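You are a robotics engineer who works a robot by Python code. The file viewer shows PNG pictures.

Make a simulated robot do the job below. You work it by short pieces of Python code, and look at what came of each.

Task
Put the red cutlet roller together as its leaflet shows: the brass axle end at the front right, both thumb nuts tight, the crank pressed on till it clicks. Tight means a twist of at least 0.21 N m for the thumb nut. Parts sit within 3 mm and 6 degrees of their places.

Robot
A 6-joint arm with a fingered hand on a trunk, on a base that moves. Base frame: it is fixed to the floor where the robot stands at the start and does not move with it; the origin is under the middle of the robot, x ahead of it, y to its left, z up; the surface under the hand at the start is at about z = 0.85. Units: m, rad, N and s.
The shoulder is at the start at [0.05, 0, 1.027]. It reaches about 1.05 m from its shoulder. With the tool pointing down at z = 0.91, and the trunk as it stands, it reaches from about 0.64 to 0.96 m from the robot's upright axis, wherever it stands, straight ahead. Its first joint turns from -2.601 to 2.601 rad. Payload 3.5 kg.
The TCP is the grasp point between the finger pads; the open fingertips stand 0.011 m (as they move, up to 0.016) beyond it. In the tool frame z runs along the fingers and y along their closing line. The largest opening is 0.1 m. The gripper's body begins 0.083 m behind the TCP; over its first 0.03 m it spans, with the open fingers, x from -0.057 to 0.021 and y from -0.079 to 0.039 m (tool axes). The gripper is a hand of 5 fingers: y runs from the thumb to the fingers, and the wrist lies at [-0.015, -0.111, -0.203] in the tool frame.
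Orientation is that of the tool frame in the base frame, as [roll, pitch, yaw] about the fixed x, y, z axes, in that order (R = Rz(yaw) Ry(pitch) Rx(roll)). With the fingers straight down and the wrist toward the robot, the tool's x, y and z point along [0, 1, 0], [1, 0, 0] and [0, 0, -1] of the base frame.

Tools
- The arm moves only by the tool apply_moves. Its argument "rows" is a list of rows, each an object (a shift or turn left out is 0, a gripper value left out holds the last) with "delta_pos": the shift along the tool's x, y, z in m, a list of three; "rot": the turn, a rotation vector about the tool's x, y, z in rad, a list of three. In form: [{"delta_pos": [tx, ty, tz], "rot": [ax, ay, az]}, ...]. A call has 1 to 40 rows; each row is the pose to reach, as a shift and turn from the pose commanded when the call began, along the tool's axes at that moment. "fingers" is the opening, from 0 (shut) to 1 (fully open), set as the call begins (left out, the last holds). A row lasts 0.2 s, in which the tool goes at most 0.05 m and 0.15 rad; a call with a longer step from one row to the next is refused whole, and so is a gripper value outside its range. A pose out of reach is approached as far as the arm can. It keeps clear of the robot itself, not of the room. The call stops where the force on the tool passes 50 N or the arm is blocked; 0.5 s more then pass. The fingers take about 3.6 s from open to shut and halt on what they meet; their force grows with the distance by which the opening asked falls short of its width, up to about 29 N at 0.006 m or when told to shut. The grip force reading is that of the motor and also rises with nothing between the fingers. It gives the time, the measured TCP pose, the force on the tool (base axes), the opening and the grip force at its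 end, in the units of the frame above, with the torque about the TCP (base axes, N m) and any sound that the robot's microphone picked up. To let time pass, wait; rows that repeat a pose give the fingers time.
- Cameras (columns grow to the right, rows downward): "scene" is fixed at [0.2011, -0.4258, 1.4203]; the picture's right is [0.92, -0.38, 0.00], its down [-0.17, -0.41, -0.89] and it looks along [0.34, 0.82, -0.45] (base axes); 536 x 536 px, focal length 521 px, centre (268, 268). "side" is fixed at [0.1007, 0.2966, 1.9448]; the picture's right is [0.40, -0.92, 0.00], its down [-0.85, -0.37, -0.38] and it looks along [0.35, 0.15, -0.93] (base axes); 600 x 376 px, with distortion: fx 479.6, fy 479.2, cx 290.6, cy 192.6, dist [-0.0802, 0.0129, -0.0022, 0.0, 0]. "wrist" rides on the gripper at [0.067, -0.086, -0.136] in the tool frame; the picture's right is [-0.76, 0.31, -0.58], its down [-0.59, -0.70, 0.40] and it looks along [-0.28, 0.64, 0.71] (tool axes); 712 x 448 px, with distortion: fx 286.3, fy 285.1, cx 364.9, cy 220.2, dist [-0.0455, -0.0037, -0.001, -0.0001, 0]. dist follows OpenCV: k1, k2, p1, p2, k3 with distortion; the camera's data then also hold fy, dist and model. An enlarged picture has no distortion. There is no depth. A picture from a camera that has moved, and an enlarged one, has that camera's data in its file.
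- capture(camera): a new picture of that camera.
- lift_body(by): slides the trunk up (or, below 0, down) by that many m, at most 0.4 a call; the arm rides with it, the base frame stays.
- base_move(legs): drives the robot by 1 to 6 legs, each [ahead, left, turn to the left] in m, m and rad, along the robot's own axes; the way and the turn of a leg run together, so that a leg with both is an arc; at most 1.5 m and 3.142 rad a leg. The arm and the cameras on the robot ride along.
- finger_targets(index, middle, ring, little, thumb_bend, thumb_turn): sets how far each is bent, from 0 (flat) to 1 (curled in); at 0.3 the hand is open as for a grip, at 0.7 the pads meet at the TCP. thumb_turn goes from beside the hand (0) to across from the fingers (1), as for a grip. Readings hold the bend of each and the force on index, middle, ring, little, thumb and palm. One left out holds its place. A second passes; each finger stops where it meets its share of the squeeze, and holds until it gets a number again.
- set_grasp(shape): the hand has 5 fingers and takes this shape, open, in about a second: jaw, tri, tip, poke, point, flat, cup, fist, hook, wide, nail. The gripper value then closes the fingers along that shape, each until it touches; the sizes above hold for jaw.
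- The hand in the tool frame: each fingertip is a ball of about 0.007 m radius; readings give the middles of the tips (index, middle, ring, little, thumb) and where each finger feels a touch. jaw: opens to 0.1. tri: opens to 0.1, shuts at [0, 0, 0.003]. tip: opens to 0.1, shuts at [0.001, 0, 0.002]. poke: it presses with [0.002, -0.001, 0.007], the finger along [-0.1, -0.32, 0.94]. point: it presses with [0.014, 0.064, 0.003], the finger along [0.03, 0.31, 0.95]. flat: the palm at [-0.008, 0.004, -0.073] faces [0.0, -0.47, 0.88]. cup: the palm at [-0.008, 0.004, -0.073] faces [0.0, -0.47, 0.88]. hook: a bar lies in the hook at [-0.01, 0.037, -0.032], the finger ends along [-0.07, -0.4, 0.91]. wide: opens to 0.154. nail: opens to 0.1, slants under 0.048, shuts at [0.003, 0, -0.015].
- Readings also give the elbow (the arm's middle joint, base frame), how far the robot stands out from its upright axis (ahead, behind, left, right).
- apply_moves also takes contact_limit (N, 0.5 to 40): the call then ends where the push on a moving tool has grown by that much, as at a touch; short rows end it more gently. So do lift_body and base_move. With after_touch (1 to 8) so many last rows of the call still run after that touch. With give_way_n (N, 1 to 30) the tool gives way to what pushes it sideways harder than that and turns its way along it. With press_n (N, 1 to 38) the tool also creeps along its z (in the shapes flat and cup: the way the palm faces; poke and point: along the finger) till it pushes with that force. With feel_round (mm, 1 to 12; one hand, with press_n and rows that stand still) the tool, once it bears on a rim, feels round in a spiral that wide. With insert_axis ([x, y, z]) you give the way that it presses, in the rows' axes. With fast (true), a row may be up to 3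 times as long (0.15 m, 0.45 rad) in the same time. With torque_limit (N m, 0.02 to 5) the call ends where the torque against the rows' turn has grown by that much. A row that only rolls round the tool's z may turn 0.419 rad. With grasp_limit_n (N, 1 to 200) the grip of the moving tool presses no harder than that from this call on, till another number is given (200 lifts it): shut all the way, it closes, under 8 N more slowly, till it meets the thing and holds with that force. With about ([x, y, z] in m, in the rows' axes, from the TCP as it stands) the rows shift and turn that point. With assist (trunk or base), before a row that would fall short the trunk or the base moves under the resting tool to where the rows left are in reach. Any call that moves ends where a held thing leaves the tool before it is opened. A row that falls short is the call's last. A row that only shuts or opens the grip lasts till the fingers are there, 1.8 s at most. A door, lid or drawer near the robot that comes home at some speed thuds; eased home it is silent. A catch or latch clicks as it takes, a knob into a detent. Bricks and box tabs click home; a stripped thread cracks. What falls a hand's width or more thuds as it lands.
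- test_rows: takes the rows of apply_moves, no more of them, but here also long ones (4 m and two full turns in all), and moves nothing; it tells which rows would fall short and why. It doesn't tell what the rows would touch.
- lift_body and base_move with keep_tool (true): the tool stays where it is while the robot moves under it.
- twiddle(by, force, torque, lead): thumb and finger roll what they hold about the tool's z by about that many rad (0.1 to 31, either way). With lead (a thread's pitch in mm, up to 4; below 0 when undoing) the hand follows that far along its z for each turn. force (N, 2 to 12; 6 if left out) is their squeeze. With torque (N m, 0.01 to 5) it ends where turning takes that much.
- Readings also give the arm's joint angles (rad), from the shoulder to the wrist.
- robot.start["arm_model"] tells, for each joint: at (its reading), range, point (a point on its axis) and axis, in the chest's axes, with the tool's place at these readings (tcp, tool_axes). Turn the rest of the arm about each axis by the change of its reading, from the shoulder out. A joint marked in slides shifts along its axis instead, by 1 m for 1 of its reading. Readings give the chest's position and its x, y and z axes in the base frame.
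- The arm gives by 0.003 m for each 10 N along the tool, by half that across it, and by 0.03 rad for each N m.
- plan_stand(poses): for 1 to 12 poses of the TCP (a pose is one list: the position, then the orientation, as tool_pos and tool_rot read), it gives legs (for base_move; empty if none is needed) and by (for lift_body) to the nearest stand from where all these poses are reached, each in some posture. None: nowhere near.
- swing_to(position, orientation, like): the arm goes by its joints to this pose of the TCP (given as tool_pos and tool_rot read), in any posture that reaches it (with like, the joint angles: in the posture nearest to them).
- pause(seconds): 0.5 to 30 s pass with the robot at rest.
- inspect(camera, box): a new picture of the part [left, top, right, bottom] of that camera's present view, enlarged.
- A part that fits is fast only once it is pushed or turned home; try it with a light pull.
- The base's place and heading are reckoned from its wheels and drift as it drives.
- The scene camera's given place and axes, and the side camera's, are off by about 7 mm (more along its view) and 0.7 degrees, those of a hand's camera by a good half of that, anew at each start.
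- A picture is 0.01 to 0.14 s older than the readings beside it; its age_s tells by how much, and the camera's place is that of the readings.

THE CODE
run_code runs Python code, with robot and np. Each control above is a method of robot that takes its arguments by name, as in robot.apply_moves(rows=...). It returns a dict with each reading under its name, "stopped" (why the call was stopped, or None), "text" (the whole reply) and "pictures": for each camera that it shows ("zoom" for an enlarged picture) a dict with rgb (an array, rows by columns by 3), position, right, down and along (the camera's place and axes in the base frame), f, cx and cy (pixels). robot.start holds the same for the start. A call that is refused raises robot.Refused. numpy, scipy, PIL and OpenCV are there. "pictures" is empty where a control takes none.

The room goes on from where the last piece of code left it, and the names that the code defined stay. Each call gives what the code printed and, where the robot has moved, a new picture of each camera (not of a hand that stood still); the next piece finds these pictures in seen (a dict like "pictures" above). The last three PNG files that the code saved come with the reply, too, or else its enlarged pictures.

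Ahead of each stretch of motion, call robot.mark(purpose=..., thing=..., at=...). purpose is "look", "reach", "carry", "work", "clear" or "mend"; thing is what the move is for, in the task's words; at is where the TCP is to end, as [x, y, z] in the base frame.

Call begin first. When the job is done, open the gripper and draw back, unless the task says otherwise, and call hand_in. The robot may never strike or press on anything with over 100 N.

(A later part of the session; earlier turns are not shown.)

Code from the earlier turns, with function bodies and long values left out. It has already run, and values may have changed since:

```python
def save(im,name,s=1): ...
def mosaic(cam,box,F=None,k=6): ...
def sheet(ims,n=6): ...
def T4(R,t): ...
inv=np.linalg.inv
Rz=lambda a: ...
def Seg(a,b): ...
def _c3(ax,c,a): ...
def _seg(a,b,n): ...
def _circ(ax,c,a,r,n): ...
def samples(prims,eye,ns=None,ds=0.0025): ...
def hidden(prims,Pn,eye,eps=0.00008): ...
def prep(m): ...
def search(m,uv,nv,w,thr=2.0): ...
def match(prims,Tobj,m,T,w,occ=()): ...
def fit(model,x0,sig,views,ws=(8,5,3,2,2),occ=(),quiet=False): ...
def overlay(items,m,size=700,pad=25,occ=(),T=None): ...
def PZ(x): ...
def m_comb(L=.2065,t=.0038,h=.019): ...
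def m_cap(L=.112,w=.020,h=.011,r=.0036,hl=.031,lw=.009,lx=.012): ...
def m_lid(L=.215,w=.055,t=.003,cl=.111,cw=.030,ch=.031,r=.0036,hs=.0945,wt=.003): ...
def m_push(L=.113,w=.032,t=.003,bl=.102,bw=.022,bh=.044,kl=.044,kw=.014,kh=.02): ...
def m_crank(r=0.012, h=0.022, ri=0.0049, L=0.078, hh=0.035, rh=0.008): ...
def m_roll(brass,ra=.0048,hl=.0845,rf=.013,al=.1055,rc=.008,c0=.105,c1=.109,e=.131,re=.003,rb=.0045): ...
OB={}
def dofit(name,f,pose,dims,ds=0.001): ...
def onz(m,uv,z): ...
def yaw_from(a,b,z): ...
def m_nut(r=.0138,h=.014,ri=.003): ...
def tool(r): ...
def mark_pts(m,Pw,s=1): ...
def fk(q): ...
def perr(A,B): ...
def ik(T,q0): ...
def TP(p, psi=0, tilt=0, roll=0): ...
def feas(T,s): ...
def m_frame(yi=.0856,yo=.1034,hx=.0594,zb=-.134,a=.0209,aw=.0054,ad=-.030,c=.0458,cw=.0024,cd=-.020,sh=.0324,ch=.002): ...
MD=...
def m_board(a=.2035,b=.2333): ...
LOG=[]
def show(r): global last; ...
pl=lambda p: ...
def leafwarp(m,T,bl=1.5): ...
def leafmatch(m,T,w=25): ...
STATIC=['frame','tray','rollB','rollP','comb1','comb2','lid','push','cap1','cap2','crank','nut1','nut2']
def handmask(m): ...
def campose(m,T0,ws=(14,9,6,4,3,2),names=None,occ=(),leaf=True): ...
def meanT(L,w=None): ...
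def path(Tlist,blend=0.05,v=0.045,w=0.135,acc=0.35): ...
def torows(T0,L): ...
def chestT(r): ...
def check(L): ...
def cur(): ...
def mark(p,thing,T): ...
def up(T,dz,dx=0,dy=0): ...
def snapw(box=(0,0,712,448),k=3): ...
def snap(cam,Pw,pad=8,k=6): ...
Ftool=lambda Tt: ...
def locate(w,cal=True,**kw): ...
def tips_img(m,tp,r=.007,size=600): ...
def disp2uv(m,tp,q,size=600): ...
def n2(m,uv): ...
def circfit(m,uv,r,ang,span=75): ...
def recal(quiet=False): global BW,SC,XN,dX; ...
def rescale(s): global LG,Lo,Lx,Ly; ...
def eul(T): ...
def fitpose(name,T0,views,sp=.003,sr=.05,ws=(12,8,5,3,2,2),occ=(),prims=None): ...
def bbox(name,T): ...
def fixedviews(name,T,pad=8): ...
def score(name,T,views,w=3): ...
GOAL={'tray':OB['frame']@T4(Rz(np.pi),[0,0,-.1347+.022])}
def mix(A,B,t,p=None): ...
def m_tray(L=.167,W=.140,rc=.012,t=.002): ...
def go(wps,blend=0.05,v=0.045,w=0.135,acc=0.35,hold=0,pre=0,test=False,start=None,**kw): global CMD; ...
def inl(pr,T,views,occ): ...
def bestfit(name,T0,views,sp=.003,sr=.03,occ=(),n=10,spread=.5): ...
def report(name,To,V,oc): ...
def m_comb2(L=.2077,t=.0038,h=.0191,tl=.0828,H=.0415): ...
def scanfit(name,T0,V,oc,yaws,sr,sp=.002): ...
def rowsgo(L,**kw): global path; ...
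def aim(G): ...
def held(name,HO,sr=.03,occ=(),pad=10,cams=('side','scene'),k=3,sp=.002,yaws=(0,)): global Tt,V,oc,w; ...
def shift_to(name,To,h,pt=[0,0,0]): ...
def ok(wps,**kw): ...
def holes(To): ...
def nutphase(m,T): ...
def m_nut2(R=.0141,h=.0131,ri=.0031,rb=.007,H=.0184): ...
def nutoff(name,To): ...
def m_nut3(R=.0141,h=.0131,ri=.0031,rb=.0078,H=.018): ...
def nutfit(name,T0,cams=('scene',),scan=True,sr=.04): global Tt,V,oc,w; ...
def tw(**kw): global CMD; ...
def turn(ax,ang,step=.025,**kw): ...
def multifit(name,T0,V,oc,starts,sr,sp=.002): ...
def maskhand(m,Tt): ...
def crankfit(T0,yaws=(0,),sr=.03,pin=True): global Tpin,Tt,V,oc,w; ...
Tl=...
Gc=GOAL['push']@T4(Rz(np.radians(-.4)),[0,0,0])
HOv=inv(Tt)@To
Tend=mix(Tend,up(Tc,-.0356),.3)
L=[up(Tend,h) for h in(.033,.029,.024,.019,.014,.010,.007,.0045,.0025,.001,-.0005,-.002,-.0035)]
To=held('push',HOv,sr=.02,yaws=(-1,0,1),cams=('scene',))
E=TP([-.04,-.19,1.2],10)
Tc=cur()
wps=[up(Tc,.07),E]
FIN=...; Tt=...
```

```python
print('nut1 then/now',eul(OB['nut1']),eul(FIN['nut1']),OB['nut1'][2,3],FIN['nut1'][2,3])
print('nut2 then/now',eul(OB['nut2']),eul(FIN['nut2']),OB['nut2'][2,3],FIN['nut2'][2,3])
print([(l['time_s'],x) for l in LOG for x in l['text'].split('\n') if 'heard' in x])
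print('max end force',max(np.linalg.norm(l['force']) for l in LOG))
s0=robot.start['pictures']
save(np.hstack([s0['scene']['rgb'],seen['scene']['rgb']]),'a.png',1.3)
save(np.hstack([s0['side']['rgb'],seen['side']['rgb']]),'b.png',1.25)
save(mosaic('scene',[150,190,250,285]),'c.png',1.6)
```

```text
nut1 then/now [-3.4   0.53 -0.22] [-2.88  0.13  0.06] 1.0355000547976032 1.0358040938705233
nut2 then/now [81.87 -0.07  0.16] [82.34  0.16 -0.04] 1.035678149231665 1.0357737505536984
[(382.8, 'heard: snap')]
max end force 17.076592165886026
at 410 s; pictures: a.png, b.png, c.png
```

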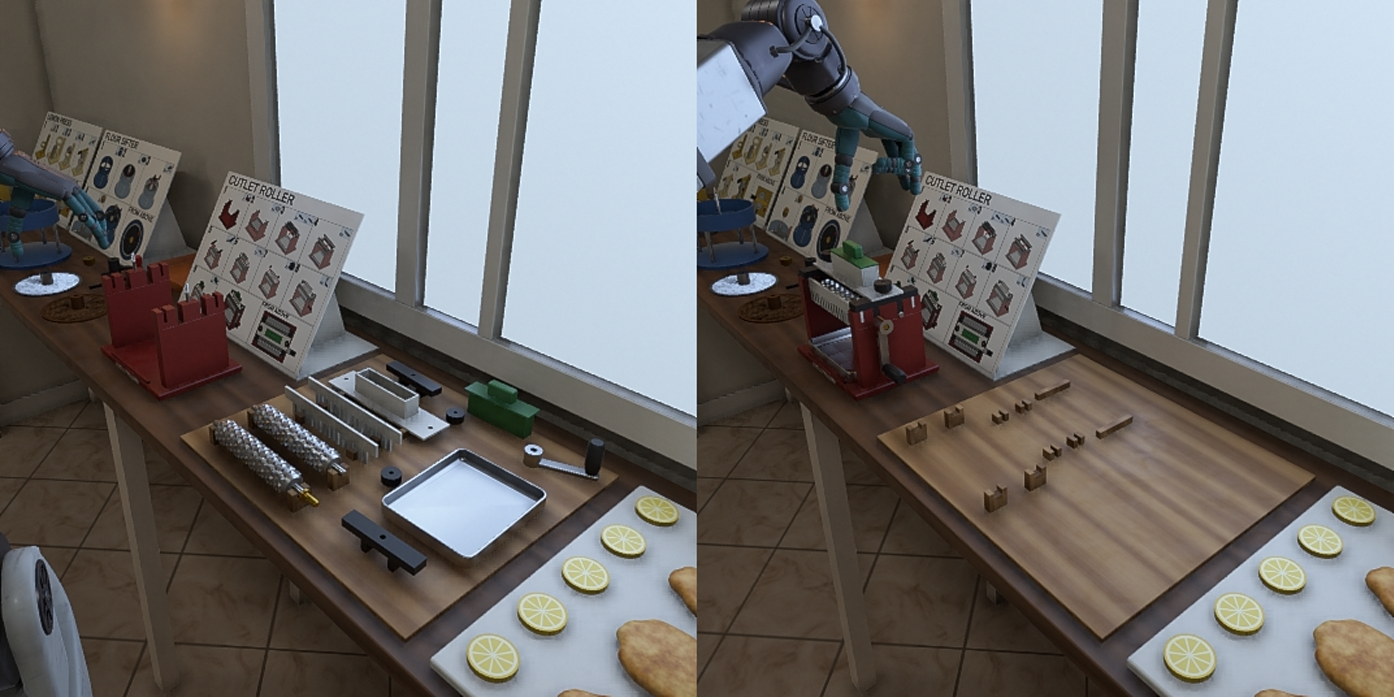

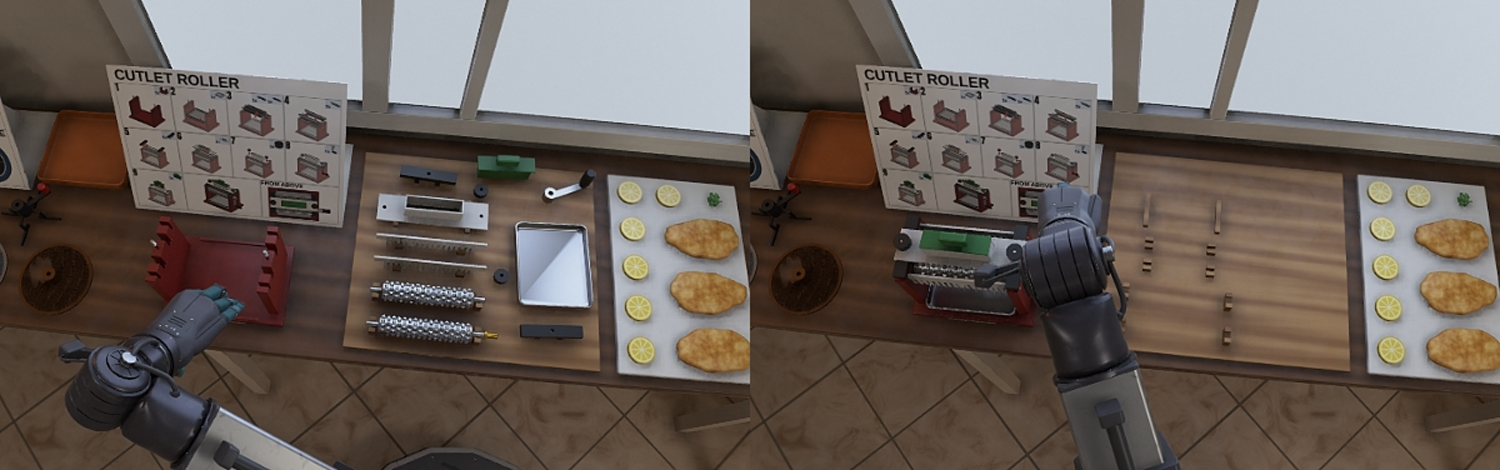

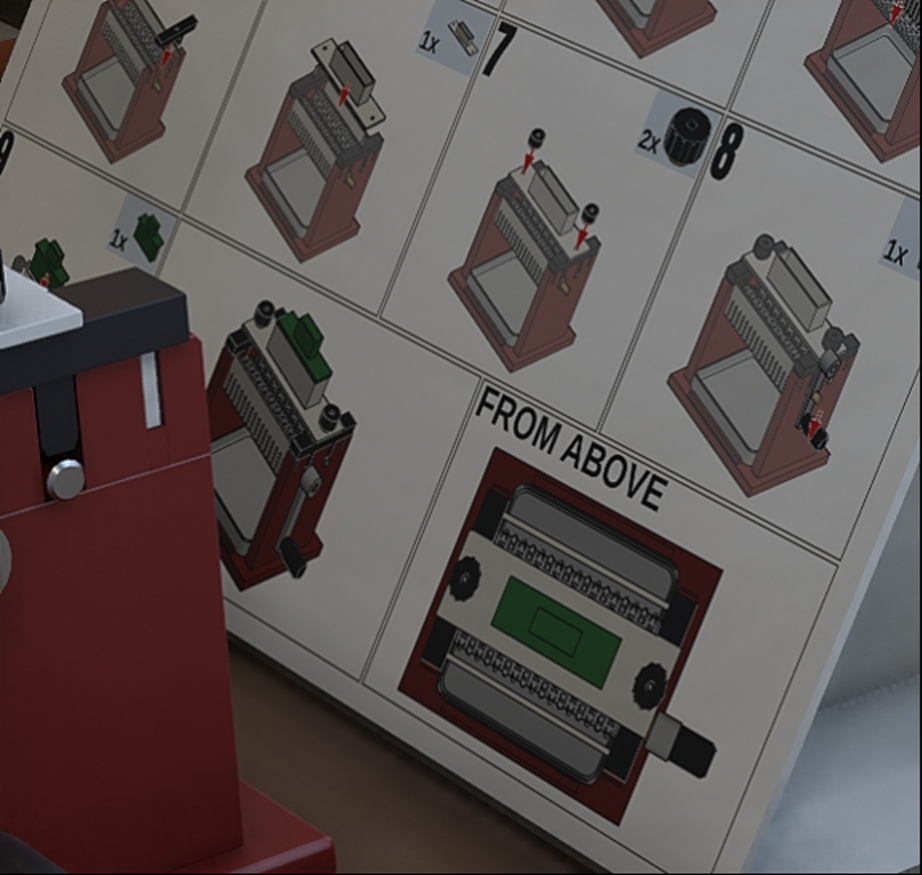

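Request:
hand_in()

```text
Handed in.
```

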